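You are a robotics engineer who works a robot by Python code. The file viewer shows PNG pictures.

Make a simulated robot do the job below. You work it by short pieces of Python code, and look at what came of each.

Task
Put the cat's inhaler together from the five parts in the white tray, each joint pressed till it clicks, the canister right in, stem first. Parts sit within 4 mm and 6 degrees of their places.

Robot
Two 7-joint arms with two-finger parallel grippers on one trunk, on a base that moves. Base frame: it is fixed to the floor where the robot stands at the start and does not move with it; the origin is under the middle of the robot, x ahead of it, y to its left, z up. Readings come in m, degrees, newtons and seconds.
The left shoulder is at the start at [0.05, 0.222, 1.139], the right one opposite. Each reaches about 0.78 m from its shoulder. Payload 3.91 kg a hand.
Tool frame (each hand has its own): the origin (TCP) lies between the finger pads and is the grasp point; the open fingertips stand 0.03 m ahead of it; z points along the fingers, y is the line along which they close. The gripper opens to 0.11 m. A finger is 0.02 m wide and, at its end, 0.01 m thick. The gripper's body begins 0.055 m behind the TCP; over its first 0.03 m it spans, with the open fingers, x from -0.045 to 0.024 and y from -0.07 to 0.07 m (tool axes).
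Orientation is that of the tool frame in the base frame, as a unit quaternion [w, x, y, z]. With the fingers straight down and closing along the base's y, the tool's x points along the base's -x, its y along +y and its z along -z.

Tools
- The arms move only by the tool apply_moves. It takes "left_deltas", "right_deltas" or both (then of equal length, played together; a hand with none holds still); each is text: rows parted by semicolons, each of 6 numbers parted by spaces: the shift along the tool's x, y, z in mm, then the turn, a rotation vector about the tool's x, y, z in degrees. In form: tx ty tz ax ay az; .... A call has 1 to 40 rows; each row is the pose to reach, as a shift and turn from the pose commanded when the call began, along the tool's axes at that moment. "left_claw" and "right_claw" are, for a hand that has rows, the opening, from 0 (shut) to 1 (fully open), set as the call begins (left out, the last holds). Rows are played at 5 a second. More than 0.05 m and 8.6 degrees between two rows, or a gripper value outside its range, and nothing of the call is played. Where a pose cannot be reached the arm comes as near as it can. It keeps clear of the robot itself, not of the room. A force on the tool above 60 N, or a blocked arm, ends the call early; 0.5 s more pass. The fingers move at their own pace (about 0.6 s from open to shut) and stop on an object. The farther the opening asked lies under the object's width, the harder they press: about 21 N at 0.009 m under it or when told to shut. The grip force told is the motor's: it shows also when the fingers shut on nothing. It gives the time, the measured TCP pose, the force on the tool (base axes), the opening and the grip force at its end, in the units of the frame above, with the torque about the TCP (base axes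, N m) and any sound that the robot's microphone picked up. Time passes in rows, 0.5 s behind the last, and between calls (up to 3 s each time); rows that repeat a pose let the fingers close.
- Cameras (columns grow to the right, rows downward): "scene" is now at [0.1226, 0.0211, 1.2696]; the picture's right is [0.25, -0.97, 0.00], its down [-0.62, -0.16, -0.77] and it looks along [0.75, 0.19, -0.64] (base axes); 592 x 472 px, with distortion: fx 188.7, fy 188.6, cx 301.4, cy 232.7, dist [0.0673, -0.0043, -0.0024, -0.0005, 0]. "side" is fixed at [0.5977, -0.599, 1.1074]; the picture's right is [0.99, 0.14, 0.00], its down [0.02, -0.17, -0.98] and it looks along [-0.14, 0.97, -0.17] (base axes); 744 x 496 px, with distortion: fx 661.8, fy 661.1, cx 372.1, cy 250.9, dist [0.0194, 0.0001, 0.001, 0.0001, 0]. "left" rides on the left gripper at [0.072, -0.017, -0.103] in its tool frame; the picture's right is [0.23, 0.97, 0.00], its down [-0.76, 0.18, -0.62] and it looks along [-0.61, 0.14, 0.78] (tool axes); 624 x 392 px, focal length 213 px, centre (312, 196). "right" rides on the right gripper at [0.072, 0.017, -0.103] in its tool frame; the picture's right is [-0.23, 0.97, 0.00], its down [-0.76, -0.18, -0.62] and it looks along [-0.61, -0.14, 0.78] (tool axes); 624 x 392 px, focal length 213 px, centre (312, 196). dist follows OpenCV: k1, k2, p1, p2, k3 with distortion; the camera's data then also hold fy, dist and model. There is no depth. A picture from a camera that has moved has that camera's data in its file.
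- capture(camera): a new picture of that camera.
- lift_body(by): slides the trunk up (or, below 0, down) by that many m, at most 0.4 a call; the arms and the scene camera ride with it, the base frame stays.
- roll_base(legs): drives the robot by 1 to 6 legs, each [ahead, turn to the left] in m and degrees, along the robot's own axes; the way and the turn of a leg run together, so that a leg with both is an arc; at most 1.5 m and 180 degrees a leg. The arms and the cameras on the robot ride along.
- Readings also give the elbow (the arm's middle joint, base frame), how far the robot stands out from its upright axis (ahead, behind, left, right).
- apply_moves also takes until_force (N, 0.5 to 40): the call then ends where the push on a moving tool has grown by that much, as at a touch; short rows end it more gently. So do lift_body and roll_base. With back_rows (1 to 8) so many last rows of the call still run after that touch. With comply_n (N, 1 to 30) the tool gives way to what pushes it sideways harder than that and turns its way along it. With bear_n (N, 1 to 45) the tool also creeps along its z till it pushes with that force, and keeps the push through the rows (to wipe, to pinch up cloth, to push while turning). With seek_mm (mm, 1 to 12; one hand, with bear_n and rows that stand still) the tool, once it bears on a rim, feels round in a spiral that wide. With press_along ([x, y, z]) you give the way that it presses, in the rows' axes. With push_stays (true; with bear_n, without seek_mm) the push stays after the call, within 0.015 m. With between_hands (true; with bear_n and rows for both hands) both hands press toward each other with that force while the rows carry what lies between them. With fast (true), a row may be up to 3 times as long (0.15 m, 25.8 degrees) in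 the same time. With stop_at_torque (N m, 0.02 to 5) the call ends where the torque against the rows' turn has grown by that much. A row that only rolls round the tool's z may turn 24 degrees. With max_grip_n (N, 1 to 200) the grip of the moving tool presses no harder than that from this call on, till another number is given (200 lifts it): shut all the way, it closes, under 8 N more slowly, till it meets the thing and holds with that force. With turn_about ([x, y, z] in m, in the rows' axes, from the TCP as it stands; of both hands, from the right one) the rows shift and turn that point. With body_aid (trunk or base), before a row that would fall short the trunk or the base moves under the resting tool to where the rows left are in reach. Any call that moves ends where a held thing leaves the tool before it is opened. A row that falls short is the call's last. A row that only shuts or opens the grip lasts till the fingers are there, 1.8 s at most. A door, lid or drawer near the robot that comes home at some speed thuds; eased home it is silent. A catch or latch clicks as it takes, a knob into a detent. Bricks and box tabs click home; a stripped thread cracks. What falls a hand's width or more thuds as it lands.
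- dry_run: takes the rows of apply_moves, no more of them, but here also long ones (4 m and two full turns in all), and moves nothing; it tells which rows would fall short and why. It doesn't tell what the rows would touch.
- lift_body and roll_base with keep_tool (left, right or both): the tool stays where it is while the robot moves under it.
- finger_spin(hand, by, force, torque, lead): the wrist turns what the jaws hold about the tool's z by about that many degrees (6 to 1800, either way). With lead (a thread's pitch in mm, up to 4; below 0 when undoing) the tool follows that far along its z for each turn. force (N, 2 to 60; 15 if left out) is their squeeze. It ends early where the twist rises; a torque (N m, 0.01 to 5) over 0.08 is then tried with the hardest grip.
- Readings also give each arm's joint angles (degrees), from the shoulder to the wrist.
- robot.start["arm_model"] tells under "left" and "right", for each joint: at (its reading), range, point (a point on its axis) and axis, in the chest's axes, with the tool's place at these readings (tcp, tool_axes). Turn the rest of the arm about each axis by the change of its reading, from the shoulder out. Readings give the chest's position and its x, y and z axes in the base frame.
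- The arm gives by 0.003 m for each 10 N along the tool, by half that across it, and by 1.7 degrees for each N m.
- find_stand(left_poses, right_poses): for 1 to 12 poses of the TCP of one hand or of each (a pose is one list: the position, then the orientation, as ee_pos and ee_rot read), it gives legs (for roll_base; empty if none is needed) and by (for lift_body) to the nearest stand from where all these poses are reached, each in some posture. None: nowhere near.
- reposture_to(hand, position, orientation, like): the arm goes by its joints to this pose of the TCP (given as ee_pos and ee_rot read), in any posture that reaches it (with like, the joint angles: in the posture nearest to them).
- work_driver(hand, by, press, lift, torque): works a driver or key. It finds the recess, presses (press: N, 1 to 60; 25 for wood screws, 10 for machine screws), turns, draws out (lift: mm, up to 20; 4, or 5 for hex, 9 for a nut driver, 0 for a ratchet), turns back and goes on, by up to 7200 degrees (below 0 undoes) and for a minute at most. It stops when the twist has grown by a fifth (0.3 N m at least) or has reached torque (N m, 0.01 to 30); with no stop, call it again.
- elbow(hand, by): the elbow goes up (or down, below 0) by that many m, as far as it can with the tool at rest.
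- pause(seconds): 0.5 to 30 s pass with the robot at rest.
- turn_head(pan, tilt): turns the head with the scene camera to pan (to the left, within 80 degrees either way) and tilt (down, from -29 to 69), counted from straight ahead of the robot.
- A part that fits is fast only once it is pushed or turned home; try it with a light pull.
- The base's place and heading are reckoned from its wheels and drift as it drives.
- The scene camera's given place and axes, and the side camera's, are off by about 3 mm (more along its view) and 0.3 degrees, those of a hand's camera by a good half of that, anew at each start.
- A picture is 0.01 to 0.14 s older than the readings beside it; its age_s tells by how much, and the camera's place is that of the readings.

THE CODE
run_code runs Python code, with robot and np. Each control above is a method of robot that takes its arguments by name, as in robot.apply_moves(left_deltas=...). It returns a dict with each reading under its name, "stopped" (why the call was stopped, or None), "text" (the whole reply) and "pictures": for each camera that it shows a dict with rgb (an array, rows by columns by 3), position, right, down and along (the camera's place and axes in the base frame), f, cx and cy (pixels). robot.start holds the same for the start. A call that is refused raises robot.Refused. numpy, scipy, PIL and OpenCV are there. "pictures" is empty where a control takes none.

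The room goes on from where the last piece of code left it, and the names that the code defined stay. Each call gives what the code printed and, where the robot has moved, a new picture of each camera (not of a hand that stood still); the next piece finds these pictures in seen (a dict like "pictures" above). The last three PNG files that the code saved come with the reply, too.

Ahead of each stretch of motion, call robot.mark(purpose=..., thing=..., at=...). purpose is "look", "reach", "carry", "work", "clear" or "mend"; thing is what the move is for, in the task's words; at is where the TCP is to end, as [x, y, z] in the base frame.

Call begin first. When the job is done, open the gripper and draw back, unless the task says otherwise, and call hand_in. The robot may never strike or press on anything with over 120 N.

Request:
begin()

```text
The code runs in /workdir/runs/start0.
time_s: 0.0
left_ee_pos: [0.2845, 0.1882, 1.1453]
left_ee_rot: [0.0, -0.001, 1.0, 0.001]
left_contact_force: [0.3, -0.1, -0.4]
left_moment: [0.0, 0.03, 0.02]
left_opening: 0.1099
left_finger_force: 0.1
left_joint angles: [-15.7, 133.8, 49.8, 124.7, -41.1, 85.0, -121.8]
left_elbow: [0.122, 0.423, 1.3436]
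right_ee_pos: [0.3369, -0.0573, 1.0812]
right_ee_rot: [0.0, 0.0, 1.0, -0.001]
right_contact_force: [0.2, 0.2, 0.3]
right_moment: [-0.04, -0.02, 0.02]
right_opening: 0.11
right_finger_force: 0.0
right_joint angles: [102.7, 26.7, -77.1, 113.3, -71.8, 102.1, -90.1]
right_elbow: [0.3197, -0.3369, 1.2041]
trunk travel left (down, up): [-0.381, 0.101]
robot x, y, heading: [0.0005, -0.0012, -0.3]
stands out: [0.389, 0.293, 0.497, 0.399]
chest position: [-0.0003, -0.0003, 1.1395]
chest axes: [[1.0, 0.0, 0.0], [0.0, 1.0, 0.0], [0.0, 0.0, 1.0]]
head pan, tilt: [14.3, 39.6]
at 0 s; pictures: scene, right, left, side
```

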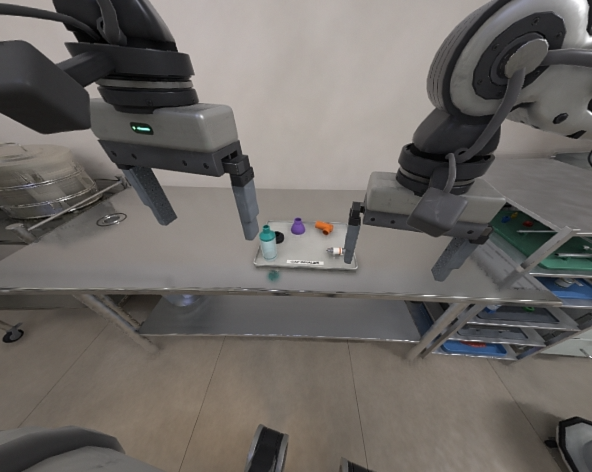

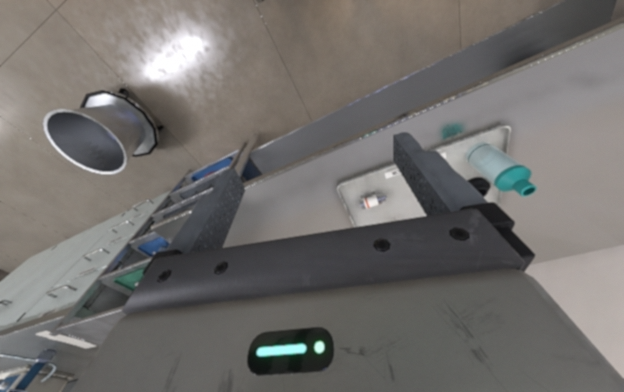

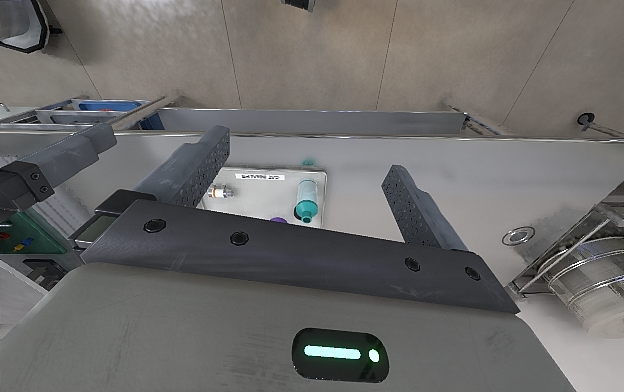

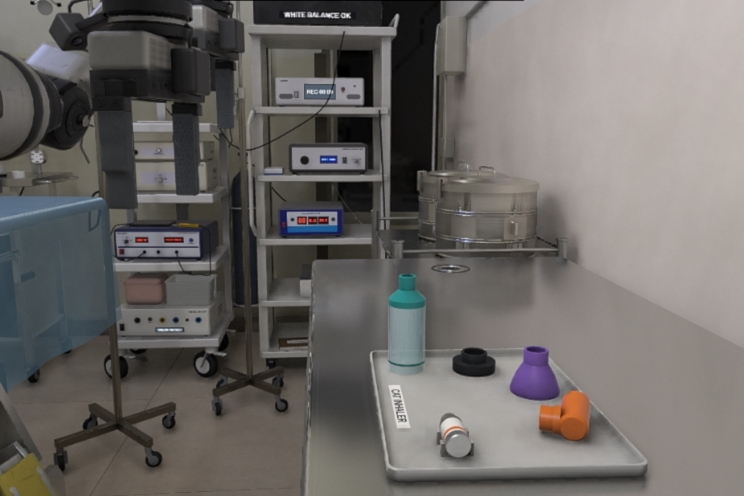

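```python
import json
from PIL import Image
print(robot.start.keys())
print(robot.start['text'])
for k,v in robot.start['pictures'].items():
    print(k,{a:(b if a!='rgb' else b.shape) for a,b in v.items()})
print(json.dumps(robot.start['arm_model'],default=lambda o:o.tolist()))
P0=robot.start['pictures']
def crop(p,box,s,name):
    im=Image.fromarray(p['rgb']).crop(box)
    im=im.resize((im.width*s,im.height*s),Image.LANCZOS); im.save(name)
crop(P0['side'],(360,260,660,490),4,'a.png')
crop(P0['scene'],(240,200,370,290),9,'b.png')
crop(P0['right'],(320,110,560,240),5,'c.png')
```

```text
dict_keys(['stopped', 'text', 'time_s', 'left_ee_pos', 'left_ee_rot', 'left_contact_force', 'left_moment', 'left_opening', 'left_finger_force', 'left_joint angles', 'left_elbow', 'right_ee_pos', 'right_ee_rot', 'right_contact_force', 'right_moment', 'right_opening', 'right_finger_force', 'right_joint angles', 'right_elbow', 'trunk travel left (down, up)', 'robot x, y, heading', 'stands out', 'chest position', 'chest axes', 'head pan, tilt', 'pictures', 'arm_model'])
time_s: 0.0
left_ee_pos: [0.2845, 0.1882, 1.1453]
left_ee_rot: [0.0, -0.001, 1.0, 0.001]
left_contact_force: [0.3, -0.1, -0.4]
left_moment: [0.0, 0.03, 0.02]
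left_opening: 0.1099
left_finger_force: 0.1
left_joint angles: [-15.7, 133.8, 49.8, 124.7, -41.1, 85.0, -121.8]
left_elbow: [0.122, 0.423, 1.3436]
right_ee_pos: [0.3369, -0.0573, 1.0812]
right_ee_rot: [0.0, 0.0, 1.0, -0.001]
right_contact_force: [0.2, 0.2, 0.3]
right_moment: [-0.04, -0.02, 0.02]
right_opening: 0.11
right_finger_force: 0.0
right_joint angles: [102.7, 26.7, -77.1, 113.3, -71.8, 102.1, -90.1]
right_elbow: [0.3197, -0.3369, 1.2041]
trunk travel left (down, up): [-0.381, 0.101]
robot x, y, heading: [0.0005, -0.0012, -0.3]
stands out: [0.389, 0.293, 0.497, 0.399]
chest position: [-0.0003, -0.0003, 1.1395]
chest axes: [[1.0, 0.0, 0.0], [0.0, 1.0, 0.0], [0.0, 0.0, 1.0]]
head pan, tilt: [14.3, 39.6]
scene {'position': array([0.1226, 0.0211, 1.2696]), 'right': array([ 0.2469, -0.969 ,  0.    ]), 'down': array([-0.617 , -0.1572, -0.7711]), 'along': array([ 0.7472,  0.1904, -0.6368]), 'f': 188.7, 'cx': 301.4, 'cy': 232.7, 'fy': 188.6, 'dist': array([ 0.0673, -0.0043, -0.0024, -0.0005,  0.    ]), 'model': 'radial', 'age_s': 0.074, 'rgb': (472, 592, 3)}
right {'position': array([ 0.2637, -0.0411,  1.1848]), 'right': array([2.282e-01, 9.737e-01, 7.000e-04]), 'down': array([ 0.762 , -0.179 ,  0.6223]), 'along': array([ 0.6061, -0.1414, -0.7827]), 'f': 213.0, 'cx': 312.0, 'cy': 196.0, 'age_s': 0.096, 'rgb': (392, 624, 3)}
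left {'position': array([0.2111, 0.1718, 1.2485]), 'right': array([-2.297e-01,  9.733e-01, -6.000e-04]), 'down': array([0.7608, 0.18  , 0.6236]), 'along': array([ 0.607 ,  0.1428, -0.7817]), 'f': 213.0, 'cx': 312.0, 'cy': 196.0, 'age_s': 0.083, 'rgb': (392, 624, 3)}
side {'position': array([ 0.5977, -0.599 ,  1.1074]), 'right': array([0.9899, 0.1417, 0.    ]), 'down': array([ 0.0247, -0.1727, -0.9847]), 'along': array([-0.1395,  0.9747, -0.1745]), 'f': 661.8, 'cx': 372.1, 'cy': 250.9, 'fy': 661.1, 'dist': array([0.0194, 0.0001, 0.001 , 0.0001, 0.    ]), 'model': 'radial', 'age_s': 0.095, 'rgb': (496, 744, 3)}
{"left": {"at": [-15.7, 133.79, 49.82, 124.72, -41.15, 84.97, -121.84], "range": [[-66.0, 170.0], [-23.0, 147.0], [-147.0, 147.0], [2.0, 144.0], [-164.0, 164.0], [-115.0, 115.0], [-172.0, 172.0]], "point": [[0.05, 0.1578, 0.0], [0.05, 0.2222, 0.0], [0.0667, 0.2867, 0.0595], [0.1211, 0.4265, 0.2054], [0.1815, 0.3544, 0.2124], [0.2847, 0.1888, 0.1955], [0.2847, 0.1887, 0.1405]], "axis": [[0.0, -1.0, 0.0], [0.9627, 0.0, -0.2706], [-0.1873, -0.7219, -0.6662], [0.6094, 0.4465, -0.6552], [-0.5266, 0.8457, 0.0865], [0.8489, 0.5285, 0.0005], [-0.001, 0.0007, 1.0]], "slides": [false, false, false, false, false, false, false], "tcp": [0.2848, 0.1887, 0.0055], "tool_axes": [[-1.0, -0.0011, -0.001], [-0.0011, 1.0, -0.0007], [0.001, -0.0007, -1.0]]}, "right": {"at": [102.72, 26.68, -77.14, 113.3, -71.82, 102.09, -90.08], "range": [[-66.0, 170.0], [-23.0, 147.0], [-147.0, 147.0], [2.0, 144.0], [-164.0, 164.0], [-115.0, 115.0], [-172.0, 172.0]], "point": [[0.05, -0.1578, 0.0], [0.05, -0.2222, 0.0], [0.1278, -0.2623, 0.0176], [0.317, -0.3384, 0.0648], [0.3362, -0.2497, 0.0903], [0.3366, -0.0582, 0.1314], [0.3366, -0.0582, 0.0764]], "axis": [[0.0, -1.0, 0.0], [0.2203, 0.0, -0.9754],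 [0.8716, -0.4489, 0.1968], [-0.3122, -0.1989, 0.929], [0.0022, 0.9777, 0.2101], [-1.0, 0.0023, 0.0002], [-0.0002, 0.0007, -1.0]], "slides": [false, false, false, false, false, false, false], "tcp": [0.3366, -0.0581, -0.0586], "tool_axes": [[-1.0, 0.0008, 0.0002], [0.0008, 1.0, 0.0007], [-0.0002, 0.0007, -1.0]]}}
at 0 s; pictures: a.png, b.png, c.png
```

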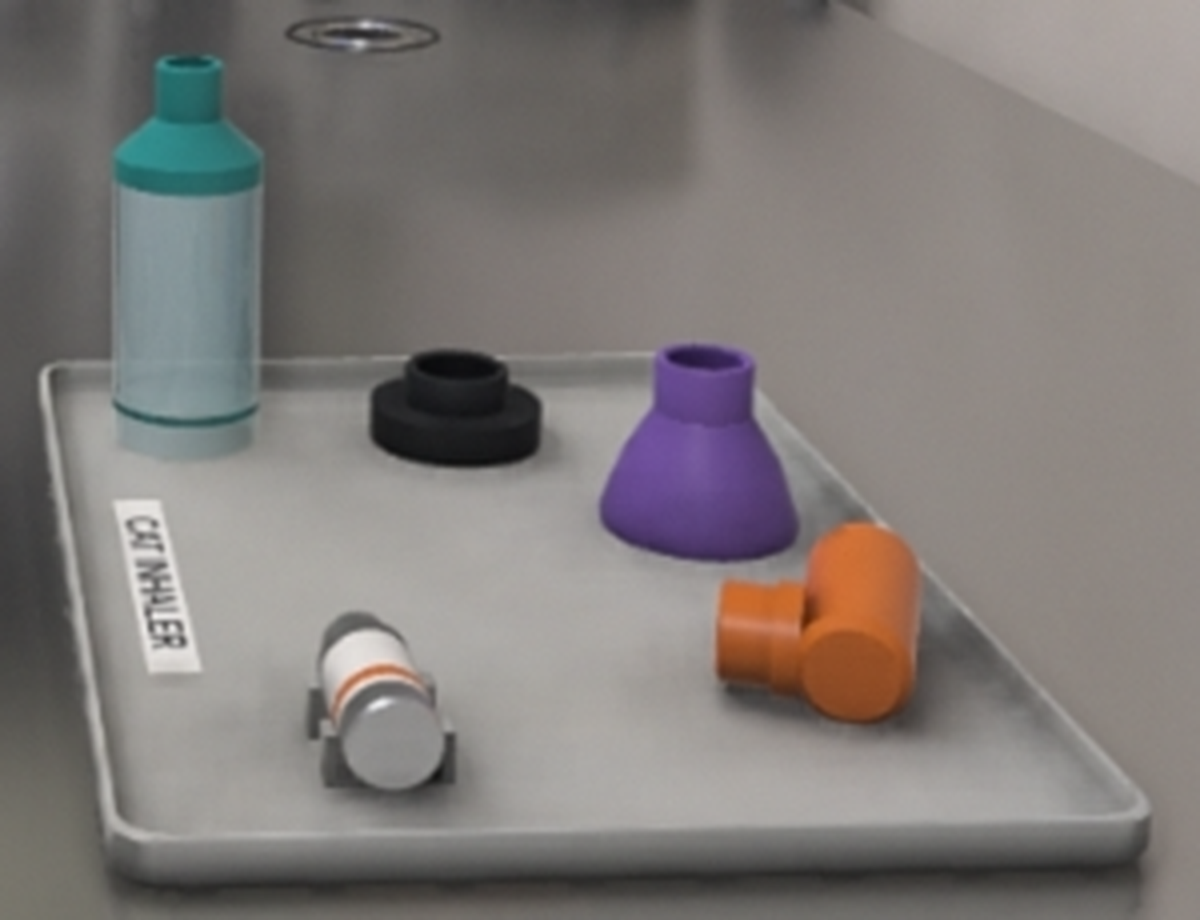

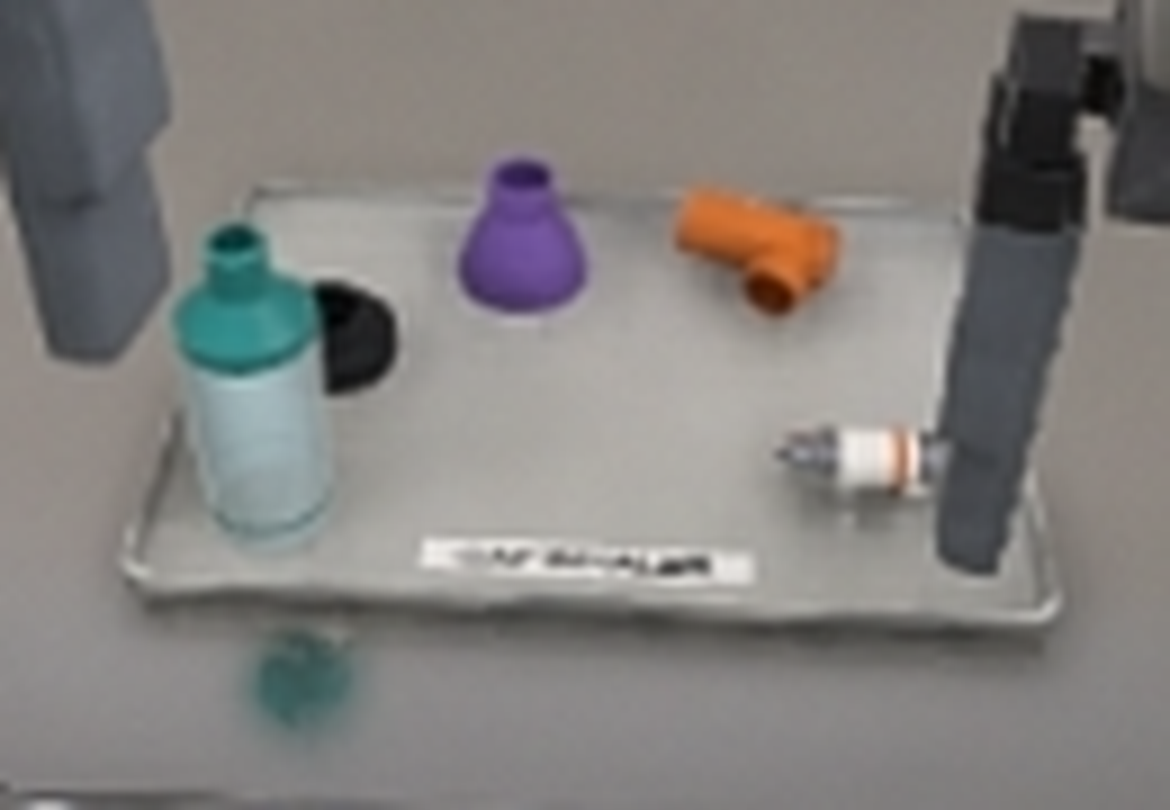

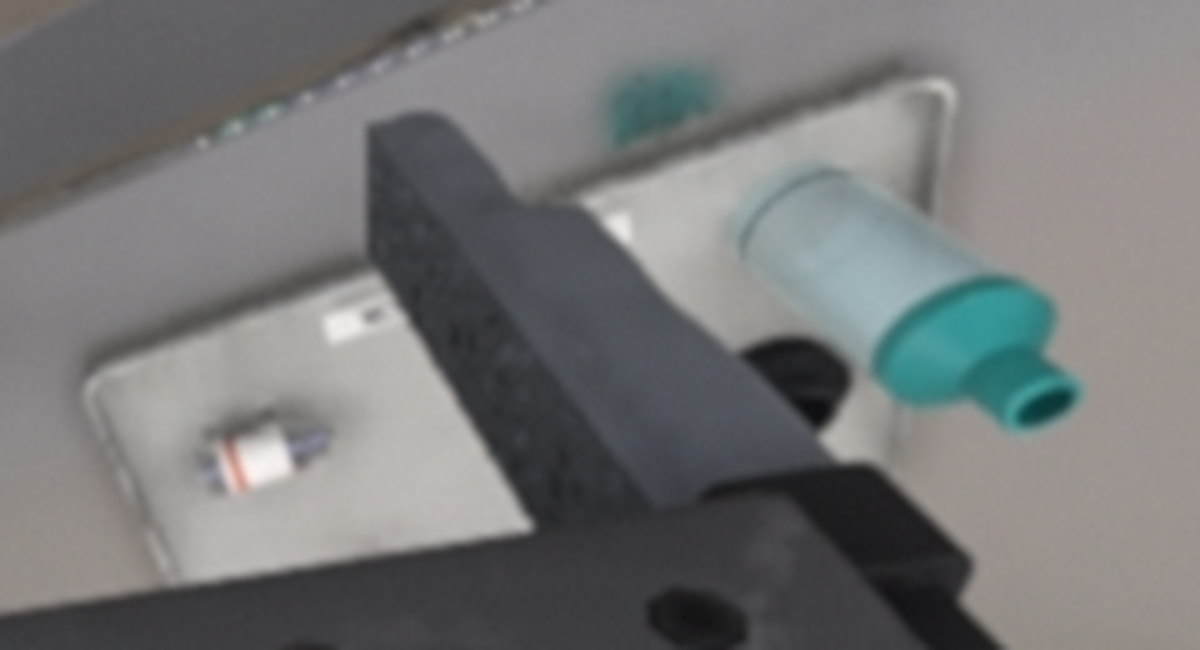

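```python
import cv2, time
from scipy.spatial.transform import Rotation as Rot
from scipy.optimize import least_squares
from PIL import ImageDraw
np.set_printoptions(precision=4,suppress=True,linewidth=160)
def Kof(p): return np.array([[p['f'],0,p['cx']],[0,p.get('fy',p['f']),p['cy']],[0,0,1.]])
def Dof(p): return np.array(p.get('dist',np.zeros(5)),float)
def Rof(p):
    M=np.array([p['right'],p['down'],p['along']],float)
    u,s,vt=np.linalg.svd(M); return u@vt
def proj(p,X):
    X=np.atleast_2d(np.array(X,float)); c=(X-p['position'])@Rof(p).T
    x=c[:,0]/c[:,2]; y=c[:,1]/c[:,2]; k1,k2,p1,p2,k3=Dof(p); r2=x*x+y*y
    f=1+k1*r2+k2*r2*r2+k3*r2**3
    xd=x*f+2*p1*x*y+p2*(r2+2*x*x); yd=y*f+p1*(r2+2*y*y)+2*p2*x*y
    K=Kof(p); return np.c_[K[0,0]*xd+K[0,2],K[1,1]*yd+K[1,2]]
def ray(p,uv):
    n=cv2.undistortPoints(np.array([[uv]],float),Kof(p),Dof(p))[0,0]
    d=Rof(p).T@np.array([n[0],n[1],1]); return d/np.linalg.norm(d)
def onz(p,uv,z):
    d=ray(p,uv); o=np.array(p['position']); return o+d*(z-o[2])/d[2]
def tri(*obs):
    A=np.zeros((3,3));b=np.zeros(3)
    for p,uv in obs:
        d=ray(p,uv);M=np.eye(3)-np.outer(d,d);A+=M;b+=M@p['position']
    X=np.linalg.solve(A,b)
    return X,[np.round(proj(p,X)[0]-uv,1) for p,uv in obs]
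def avg(cam,n=6):
    ps=[robot.capture(camera=cam) for i in range(n)]
    ps=[q['pictures'][cam] for q in ps]
    p=dict(ps[-1]); p['rgb']=np.mean([q['rgb'].astype(float) for q in ps],0).round().astype(np.uint8); return p
t=time.time()
A0={c:avg(c,8) for c in ['side','scene','left','right']}
print(time.time()-t)
def zoom(p,box,s,name=None,pts=None,lines=None,gamma=1.0,grid=10):
    a=p['rgb']
    if gamma!=1: a=(255*(a/255.)**gamma).astype(np.uint8)
    im=Image.fromarray(a).crop(box); im=im.resize((im.width*s,im.height*s),Image.BICUBIC)
    d=ImageDraw.Draw(im)
    T=lambda u,v:((u-box[0]+.5)*s,(v-box[1]+.5)*s)
    if grid:
        for u in range(-(-box[0]//grid)*grid,box[2],grid):
            x=T(u,0)[0]; d.line([(x,0),(x,8)],fill='yellow'); d.text((x+2,8),str(u),fill='yellow')
        for v in range(-(-box[1]//grid)*grid,box[3],grid):
            y=T(0,v)[1]; d.line([(0,y),(8,y)],fill='yellow'); d.text((10,y-5),str(v),fill='yellow')
    if lines is not None:
        for L in lines:
            q=proj(p,L); d.line([T(*a) for a in q],fill='red',width=1)
    if pts is not None:
        for a in proj(p,pts):
            x,y=T(*a); d.ellipse([x-2,y-2,x+2,y+2],fill='lime')
    if name: im.save(name)
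    return im
sd,sc=A0['side'],A0['scene']
S=lambda x,y:(360+x/4-.5,260+y/4-.5); C=lambda x,y:(240+x/9-.5,200+y/9-.5); Rr=lambda x,y:(320+x/5-.5,110+y/5-.5)
print('spout',tri((sd,S(189,63)),(sc,C(236,238)),(A0['right'],Rr(1043,405))))
print('mask',tri((sd,S(705,357)),(sc,C(521,176))))
print('mouth',tri((sd,S(722,632)),(sc,C(770,293))))
zoom(sd,(375,265,505,385),9,'a.png',gamma=.7)
zoom(sd,(495,335,605,450),10,'b.png')
zoom(sd,(420,400,495,470),14,'c.png')
```

```text
16.064215898513794
spout (array([0.5248, 0.2315, 0.9292]), [array([ 0.8, -0.9]), array([0.2, 0.4]), array([ 0.2, -0.4])])
mask (array([0.6837, 0.1797, 0.8547]), [array([ 0.2, -0.3]), array([0. , 0.1])])
mouth (array([0.6792, 0.0705, 0.8162]), [array([ 0.5, -0.6]), array([0. , 0.2])])
at 0 s; pictures: a.png, b.png, c.png
```

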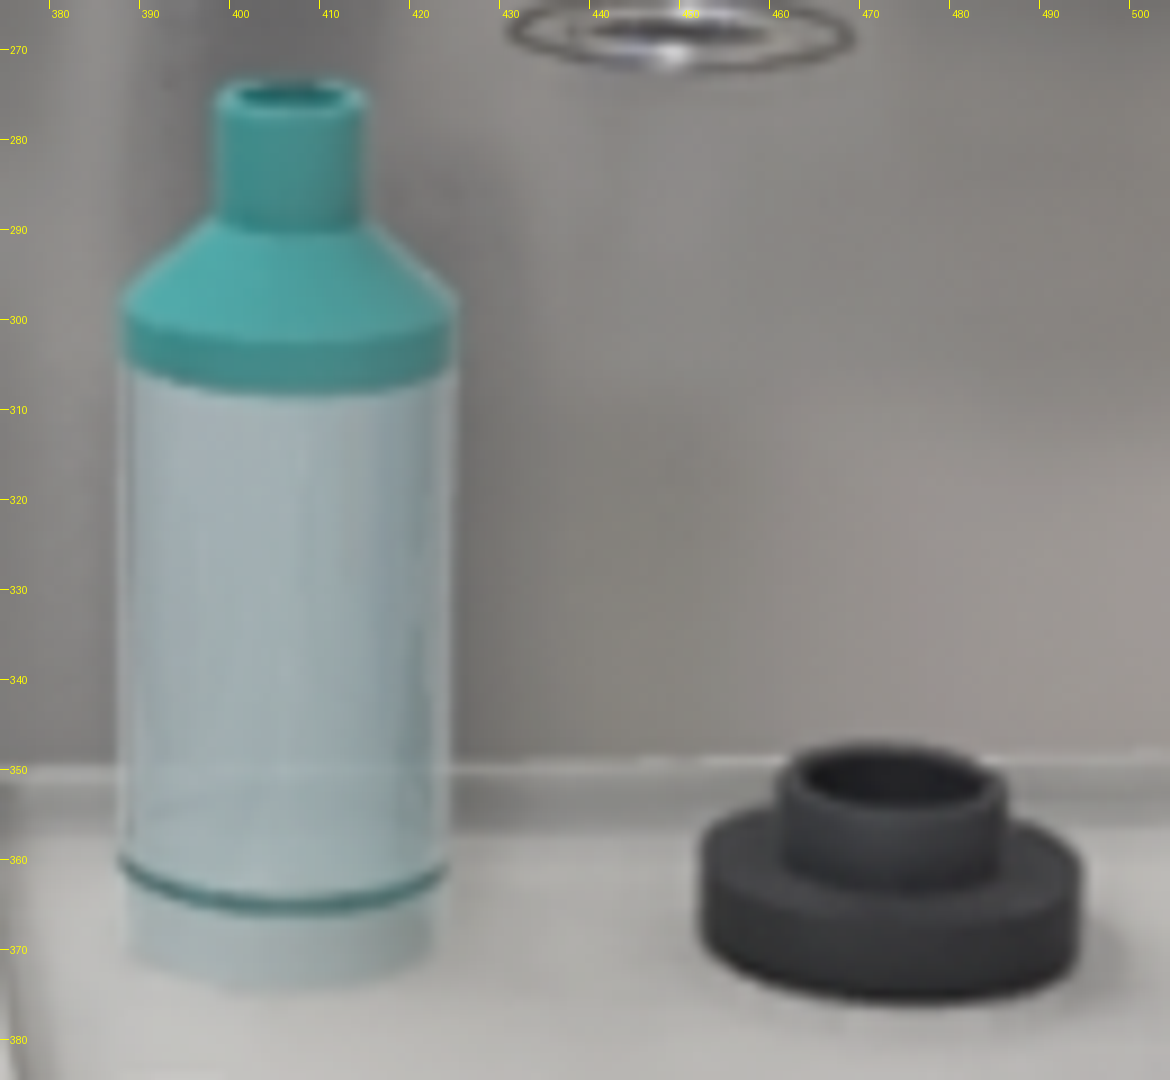

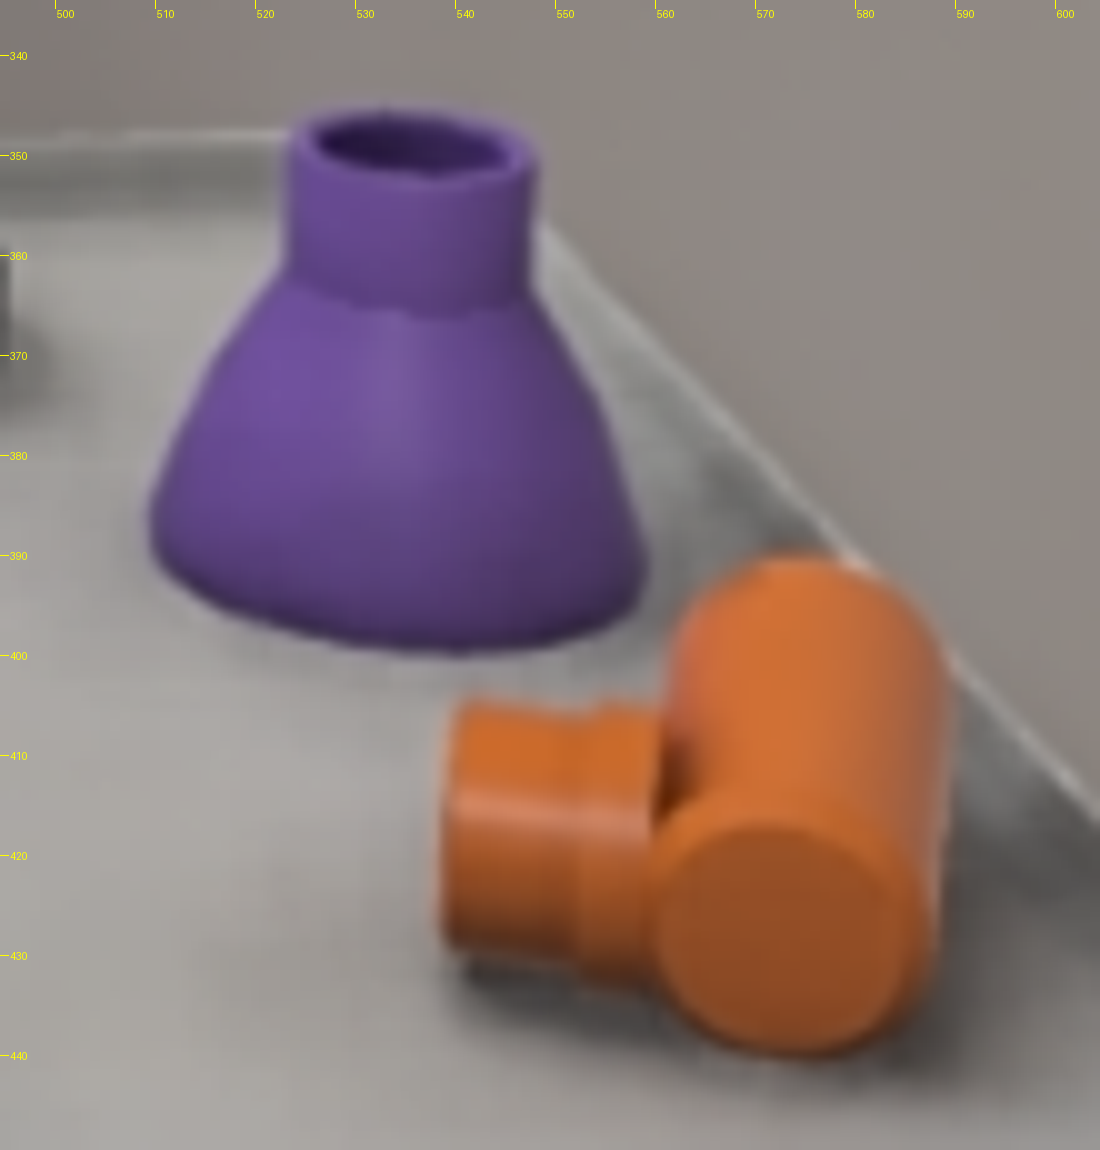

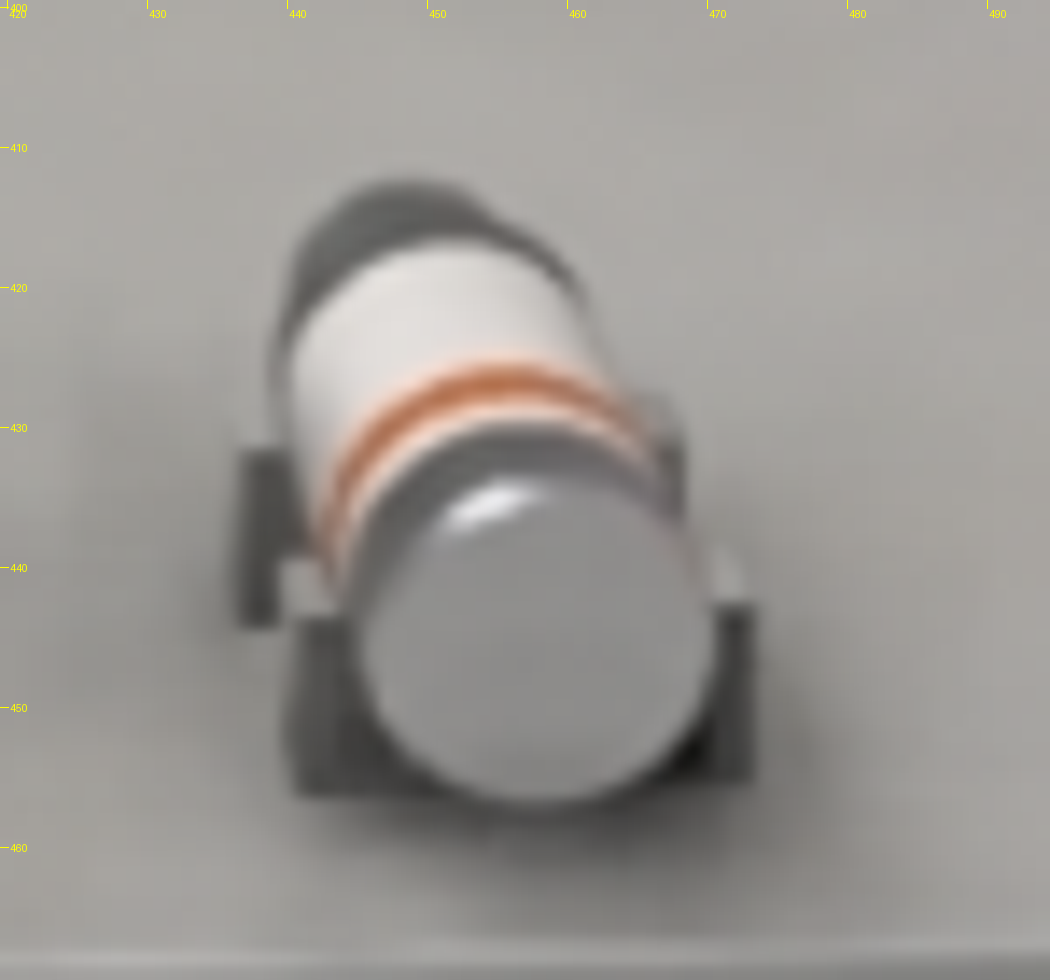

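```python
lf,rt=A0['left'],A0['right']
zoom(sc,(305,212,360,267),20,'a.png',grid=5)
zoom(lf,(195,150,345,240),8,'b.png')
zoom(rt,(345,180,400,225),20,'c.png',grid=5)
print('tray corner FL',tri((sd,S(48,370)),(sc,C(128,568)),(rt,Rr(945,85))))
print('tray corner FR',tri((sd,S(118,835)),(sc,C(1050,610)),(rt,Rr(90,385))))
for uv in [(100,290),(300,291),(480,299)]: print('edge',onz(sc,uv,0.80))
for uv in [(312,262),(305,490)]: print('edge side',onz(sd,uv,0.80))
for z in [0,0.1,0.2,0.3]:
    print(z,'wheel',onz(sc,(272,428),z),onz(lf,(300,8),z),'shelf',onz(sc,(280,336),z),onz(lf,(312,110),z))
```

```text
tray corner FL (array([0.4754, 0.2658, 0.8132]), [array([ 1.7, -1.4]), array([0.3, 0.3]), array([ 0.1, -1.3])])
tray corner FR (array([ 0.5365, -0.049 ,  0.8127]), [array([ 2.4, -2. ]), array([0.3, 0.3]), array([-0.2, -0.9])])
edge [0.2995 0.6306 0.8   ]
edge [0.421  0.1012 0.8   ]
edge [ 0.5223 -0.3627  0.8   ]
edge side [0.2292 0.9444 0.8   ]
edge side [ 0.4637 -0.0773  0.8   ]
0 wheel [0.2186 0.1837 0.    ] [0.1628 0.1054 0.    ] shelf [0.5897 0.2787 0.    ] [0.5733 0.2565 0.    ]
0.1 wheel [0.211  0.1708 0.1   ] [0.1667 0.1107 0.1   ] shelf [0.5529 0.2584 0.1   ] [0.5443 0.2497 0.1   ]
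0.2 wheel [0.2035 0.158  0.2   ] [0.1706 0.116  0.2   ] shelf [0.5161 0.2381 0.2   ] [0.5153 0.2429 0.2   ]
0.3 wheel [0.1959 0.1452 0.3   ] [0.1744 0.1213 0.3   ] shelf [0.4793 0.2178 0.3   ] [0.4863 0.2362 0.3   ]
at 0 s; pictures: a.png, b.png, c.png
```

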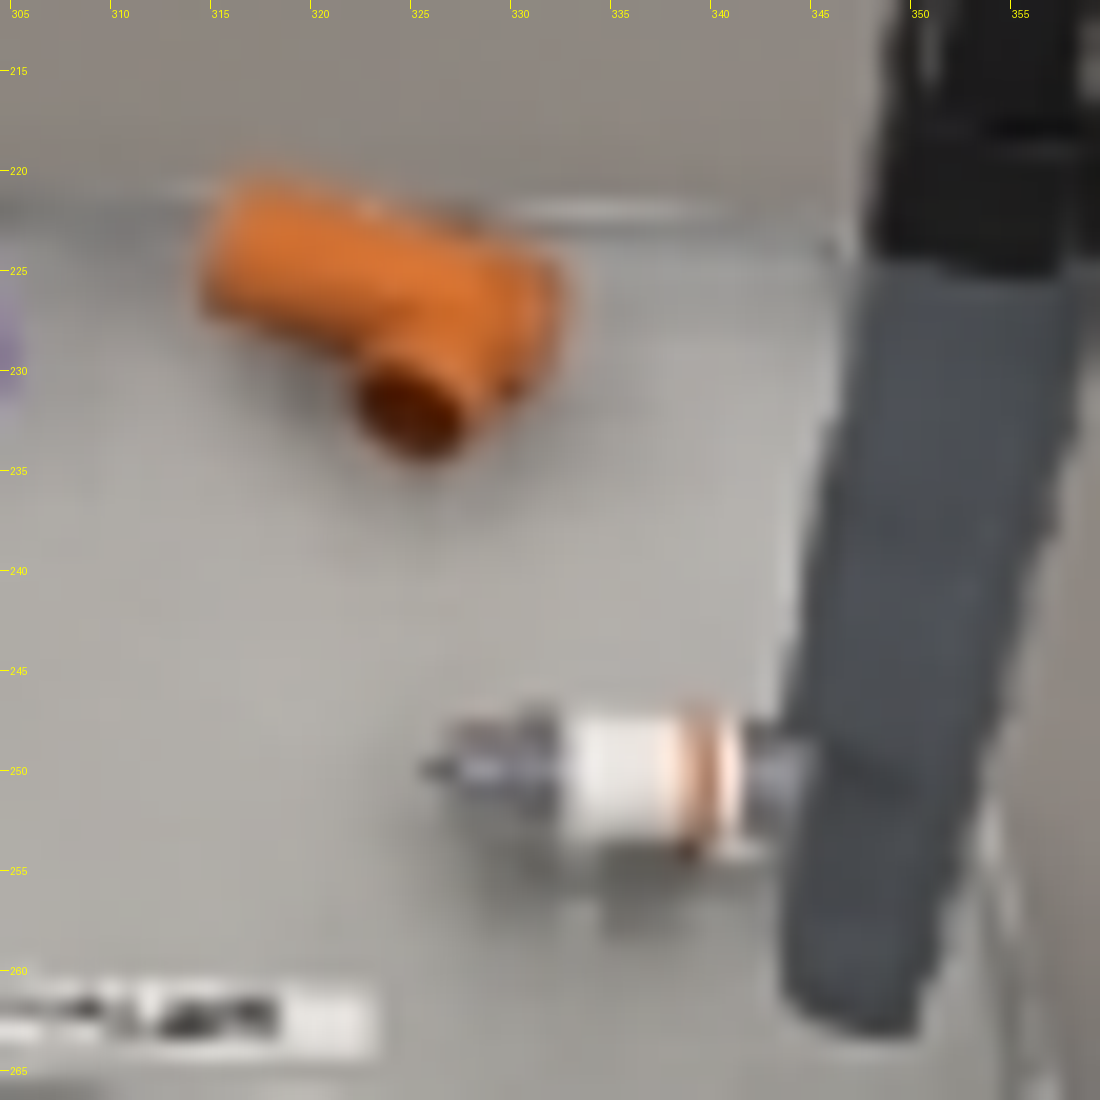

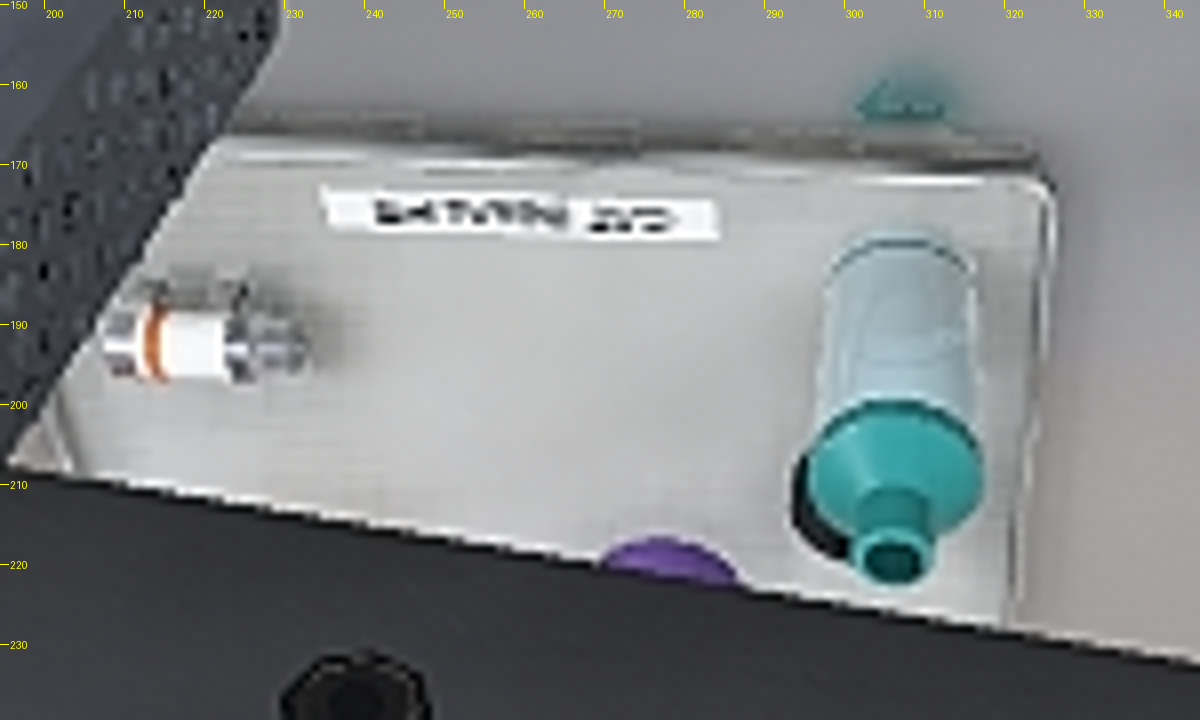

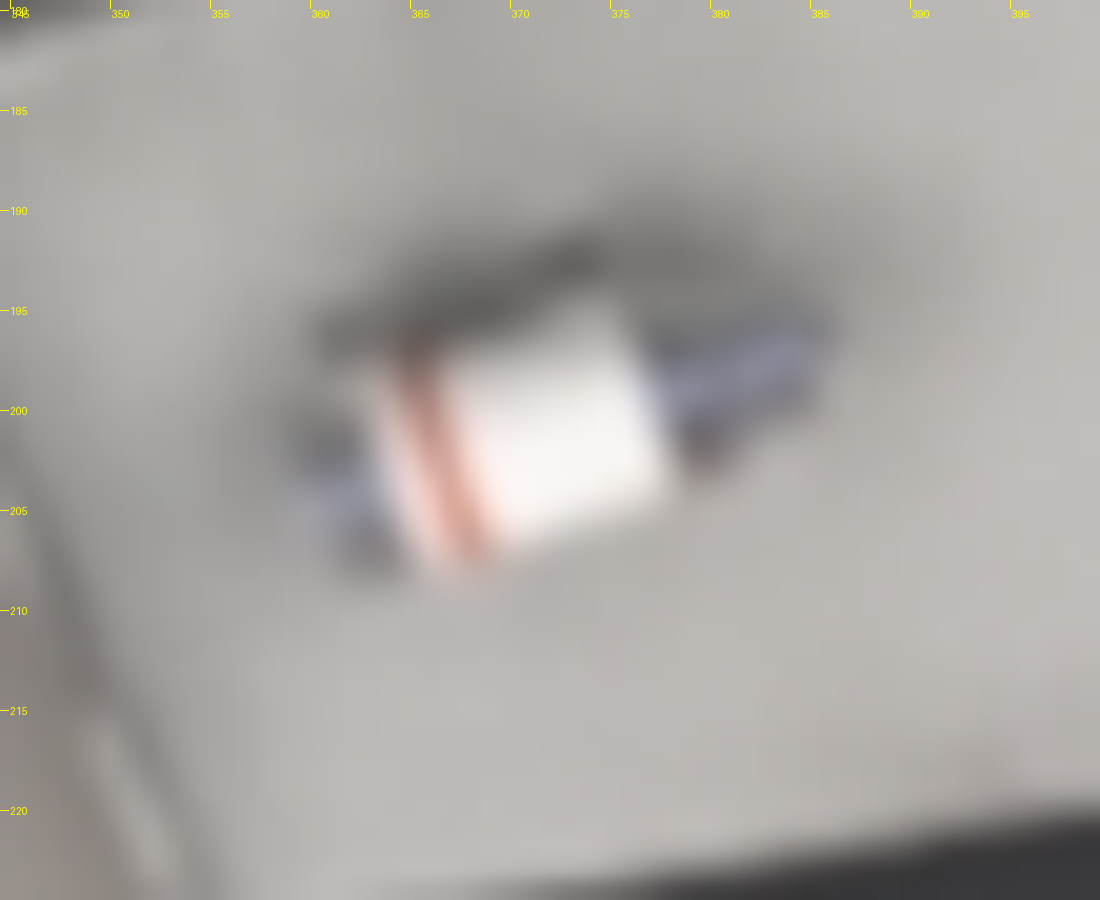

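```python
from scipy.ndimage import map_coordinates, gaussian_filter
from scipy.spatial import ConvexHull
def unit(v): v=np.array(v,float); return v/np.linalg.norm(v)
def ring(c,a,r,n=48):
    a=unit(a); e=np.eye(3)[np.argmin(abs(a))]; u=unit(np.cross(a,e)); v=np.cross(a,u)
    t=np.linspace(0,2*np.pi,n+1); return np.array(c)+r*(np.outer(np.cos(t),u)+np.outer(np.sin(t),v))
def rev(o,a,segs):
    o=np.array(o,float);a=unit(a)
    return [np.vstack([ring(o+a*h,a,r)[:-1] for h,r in s]) for s in segs]
def hulls(p,solids):
    H=[]
    for s in solids:
        q=proj(p,s); h=ConvexHull(q); H.append((q[h.vertices],h.equations))
    return H
def sdist(H,pts):
    return np.min([ (pts@e[:,:2].T+e[:,2]).max(1) for v,e in H],0)
def outline(H,step=1.0):
    P=[];N=[]
    for v,e in H:
        w=np.vstack([v,v[:1]]); L=np.r_[0,np.cumsum(np.linalg.norm(np.diff(w,axis=0),axis=1))]
        s=np.arange(0,L[-1],step); i=np.clip(np.searchsorted(L,s,side='right')-1,0,len(v)-1)
        d=w[i+1]-w[i]; d/=np.linalg.norm(d,axis=1)[:,None]
        P.append(w[i]+d*(s-L[i])[:,None]); N.append(np.c_[d[:,1],-d[:,0]])
    P=np.vstack(P);N=np.vstack(N); k=sdist(H,P)>-0.02
    return P[k],N[k]
def edges(p,P,N,rng=2.5,thr=4):
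    img=p['rgb'].astype(float); t=np.arange(-rng-.5,rng+.51,.125)
    X=P[:,None,:]+N[:,None,:]*t[None,:,None]
    V=np.stack([map_coordinates(img[...,c],[X[...,1],X[...,0]],order=3,mode='nearest') for c in range(3)],-1)
    G=np.linalg.norm(V[:,8:]-V[:,:-8],axis=2); tt=t[4:-4]
    j=G.argmax(1); g=G.max(1); ok=(j>0)&(j<len(tt)-1)&(g>thr)&(P[:,0]>3)&(P[:,1]>3)&(P[:,0]<img.shape[1]-4)&(P[:,1]<img.shape[0]-4)
    return (P+N*tt[j][:,None])[ok]
def fit(model,x0,pics,sig,keep=None,rngs=(3,2,1.5),verbose=True,extra=None):
    # model(x)-> list of groups; each group is a list of convex point sets whose union's outline is an image edge
    x=np.array(x0,float); x0=x.copy(); sig=np.array(sig,float)
    for rng in rngs:
        E=[]
        for i,p in enumerate(pics):
            for gi,g in enumerate(model(x)):
                P,N=outline(hulls(p,g))
                if keep: k=keep(i,gi,P); P,N=P[k],N[k]
                if len(P):
                    e=edges(p,P,N,rng)
                    if len(e): E.append((i,gi,e))
        def res(z):
            m=model(x0+z*sig)
            r=[sdist(hulls(pics[i],m[gi]),e) for i,gi,e in E]+[z*0.5]
            if extra: r.append(extra(x0+z*sig))
            return np.concatenate(r)
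        s=least_squares(res,(x-x0)/sig,loss='soft_l1',f_scale=0.4,diff_step=None,x_scale=1.0,max_nfev=30)
        x=x0+s.x*sig
    if verbose:
        m=model(x); print('fit',x,[(i,gi,len(e),round(float(np.median(abs(sdist(hulls(pics[i],m[gi]),e)))),2)) for i,gi,e in E])
    return x
def show(p,groups,name=None,s=None,pad=10,gamma=1.0,size=600):
    O=[outline(hulls(p,g),1.0)[0] for g in groups]; a=np.vstack(O)
    box=tuple(int(v) for v in (*(a.min(0)-pad),*(a.max(0)+pad)))
    s=s or max(1,int(size/max(box[2]-box[0],box[3]-box[1])))
    im=zoom(p,box,s,gamma=gamma,grid=10 if s>3 else 50); d=ImageDraw.Draw(im)
    for u,v in a:
        x,y=(u-box[0]+.5)*s,(v-box[1]+.5)*s; d.ellipse([x-.6,y-.6,x+.6,y+.6],fill='lime')
    if name: im.save(name)
    return im
def cat(ims,name):
    W=sum(i.width for i in ims);Hh=max(i.height for i in ims); o=Image.new('RGB',(W,Hh));x=0
    for i in ims: o.paste(i,(x,0));x+=i.width
    o.save(name)
Z=np.array([0,0,1.]);X_=np.array([1.,0,0]);Y_=np.array([0,1.,0])
def m_ch(x):
    cx,cy,z0,r,rs,h1,h2,h3=x
    return [rev([cx,cy,z0],Z,[[(0,r-.001),(.011,r-.001)],[(.011,r),(h1,r),(h2,rs)],[(h2,rs),(h3,rs)]])]
xc=fit(m_ch,[.5243,.2315,.803,.024,.0105,.097,.111,.128],[sd,sc,lf,rt],[.01]*8)
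cat([show(p,m_ch(xc)) for p in (sd,sc,lf,rt)],'a.png')
def m_mask(x):
    cx,cy,z0,r0,r1,r2,h2,h3=x
    return [rev([cx,cy,z0],Z,[[(0,r0),(.003,r0),(h2*.55,r1),(h2,r2)],[(h2,r2),(h3,r2)]])]
xm=fit(m_mask,[.6837,.1797,.803,.029,.023,.0145,.036,.052],[sd,sc],[.01]*8)
cat([show(p,m_mask(xm)) for p in (sd,sc)],'b.png')
print(onz(sd,(473.5,350.7),.829))
def m_cap(x):
    cx,cy,z0,r0,r1,h1,h2=x
    return [rev([cx,cy,z0],Z,[[(0,r0),(h1,r0)],[(h1,r1),(h2,r1)]])]
c=onz(sd,(473.5,350.7),.829)
pics=[sd,sc,lf,rt]
def kp(i,gi,P):
    k=sdist(hulls(pics[i],m_ch(xc)[0]),P)>1.5
    if i==3: k&=(P[:,1]<190)&(P[:,0]>472)
    return k
xk=fit(m_cap,[c[0],c[1],.803,.0275,.0168,.013,.026],pics,[.01]*7,keep=kp)
cat([show(p,m_cap(xk),size=400) for p in pics],'c.png')
```

```text
fit [0.524  0.2304 0.8026 0.024  0.0105 0.0969 0.1081 0.1255] [(0, 0, 247, 0.25), (1, 0, 81, 0.45), (2, 0, 97, 0.78), (3, 0, 152, 0.4)]
fit [0.6835 0.1796 0.802  0.0291 0.0237 0.0143 0.0359 0.0508] [(0, 0, 171, 0.12), (1, 0, 53, 0.25)]
[0.6112 0.2377 0.829 ]
fit [0.6115 0.241  0.8028 0.0275 0.0167 0.0127 0.0242] [(0, 0, 124, 0.08), (1, 0, 21, 0.4), (2, 0, 10, 0.12), (3, 0, 7, 0.11)]
at 0 s; pictures: a.png, b.png, c.png
```

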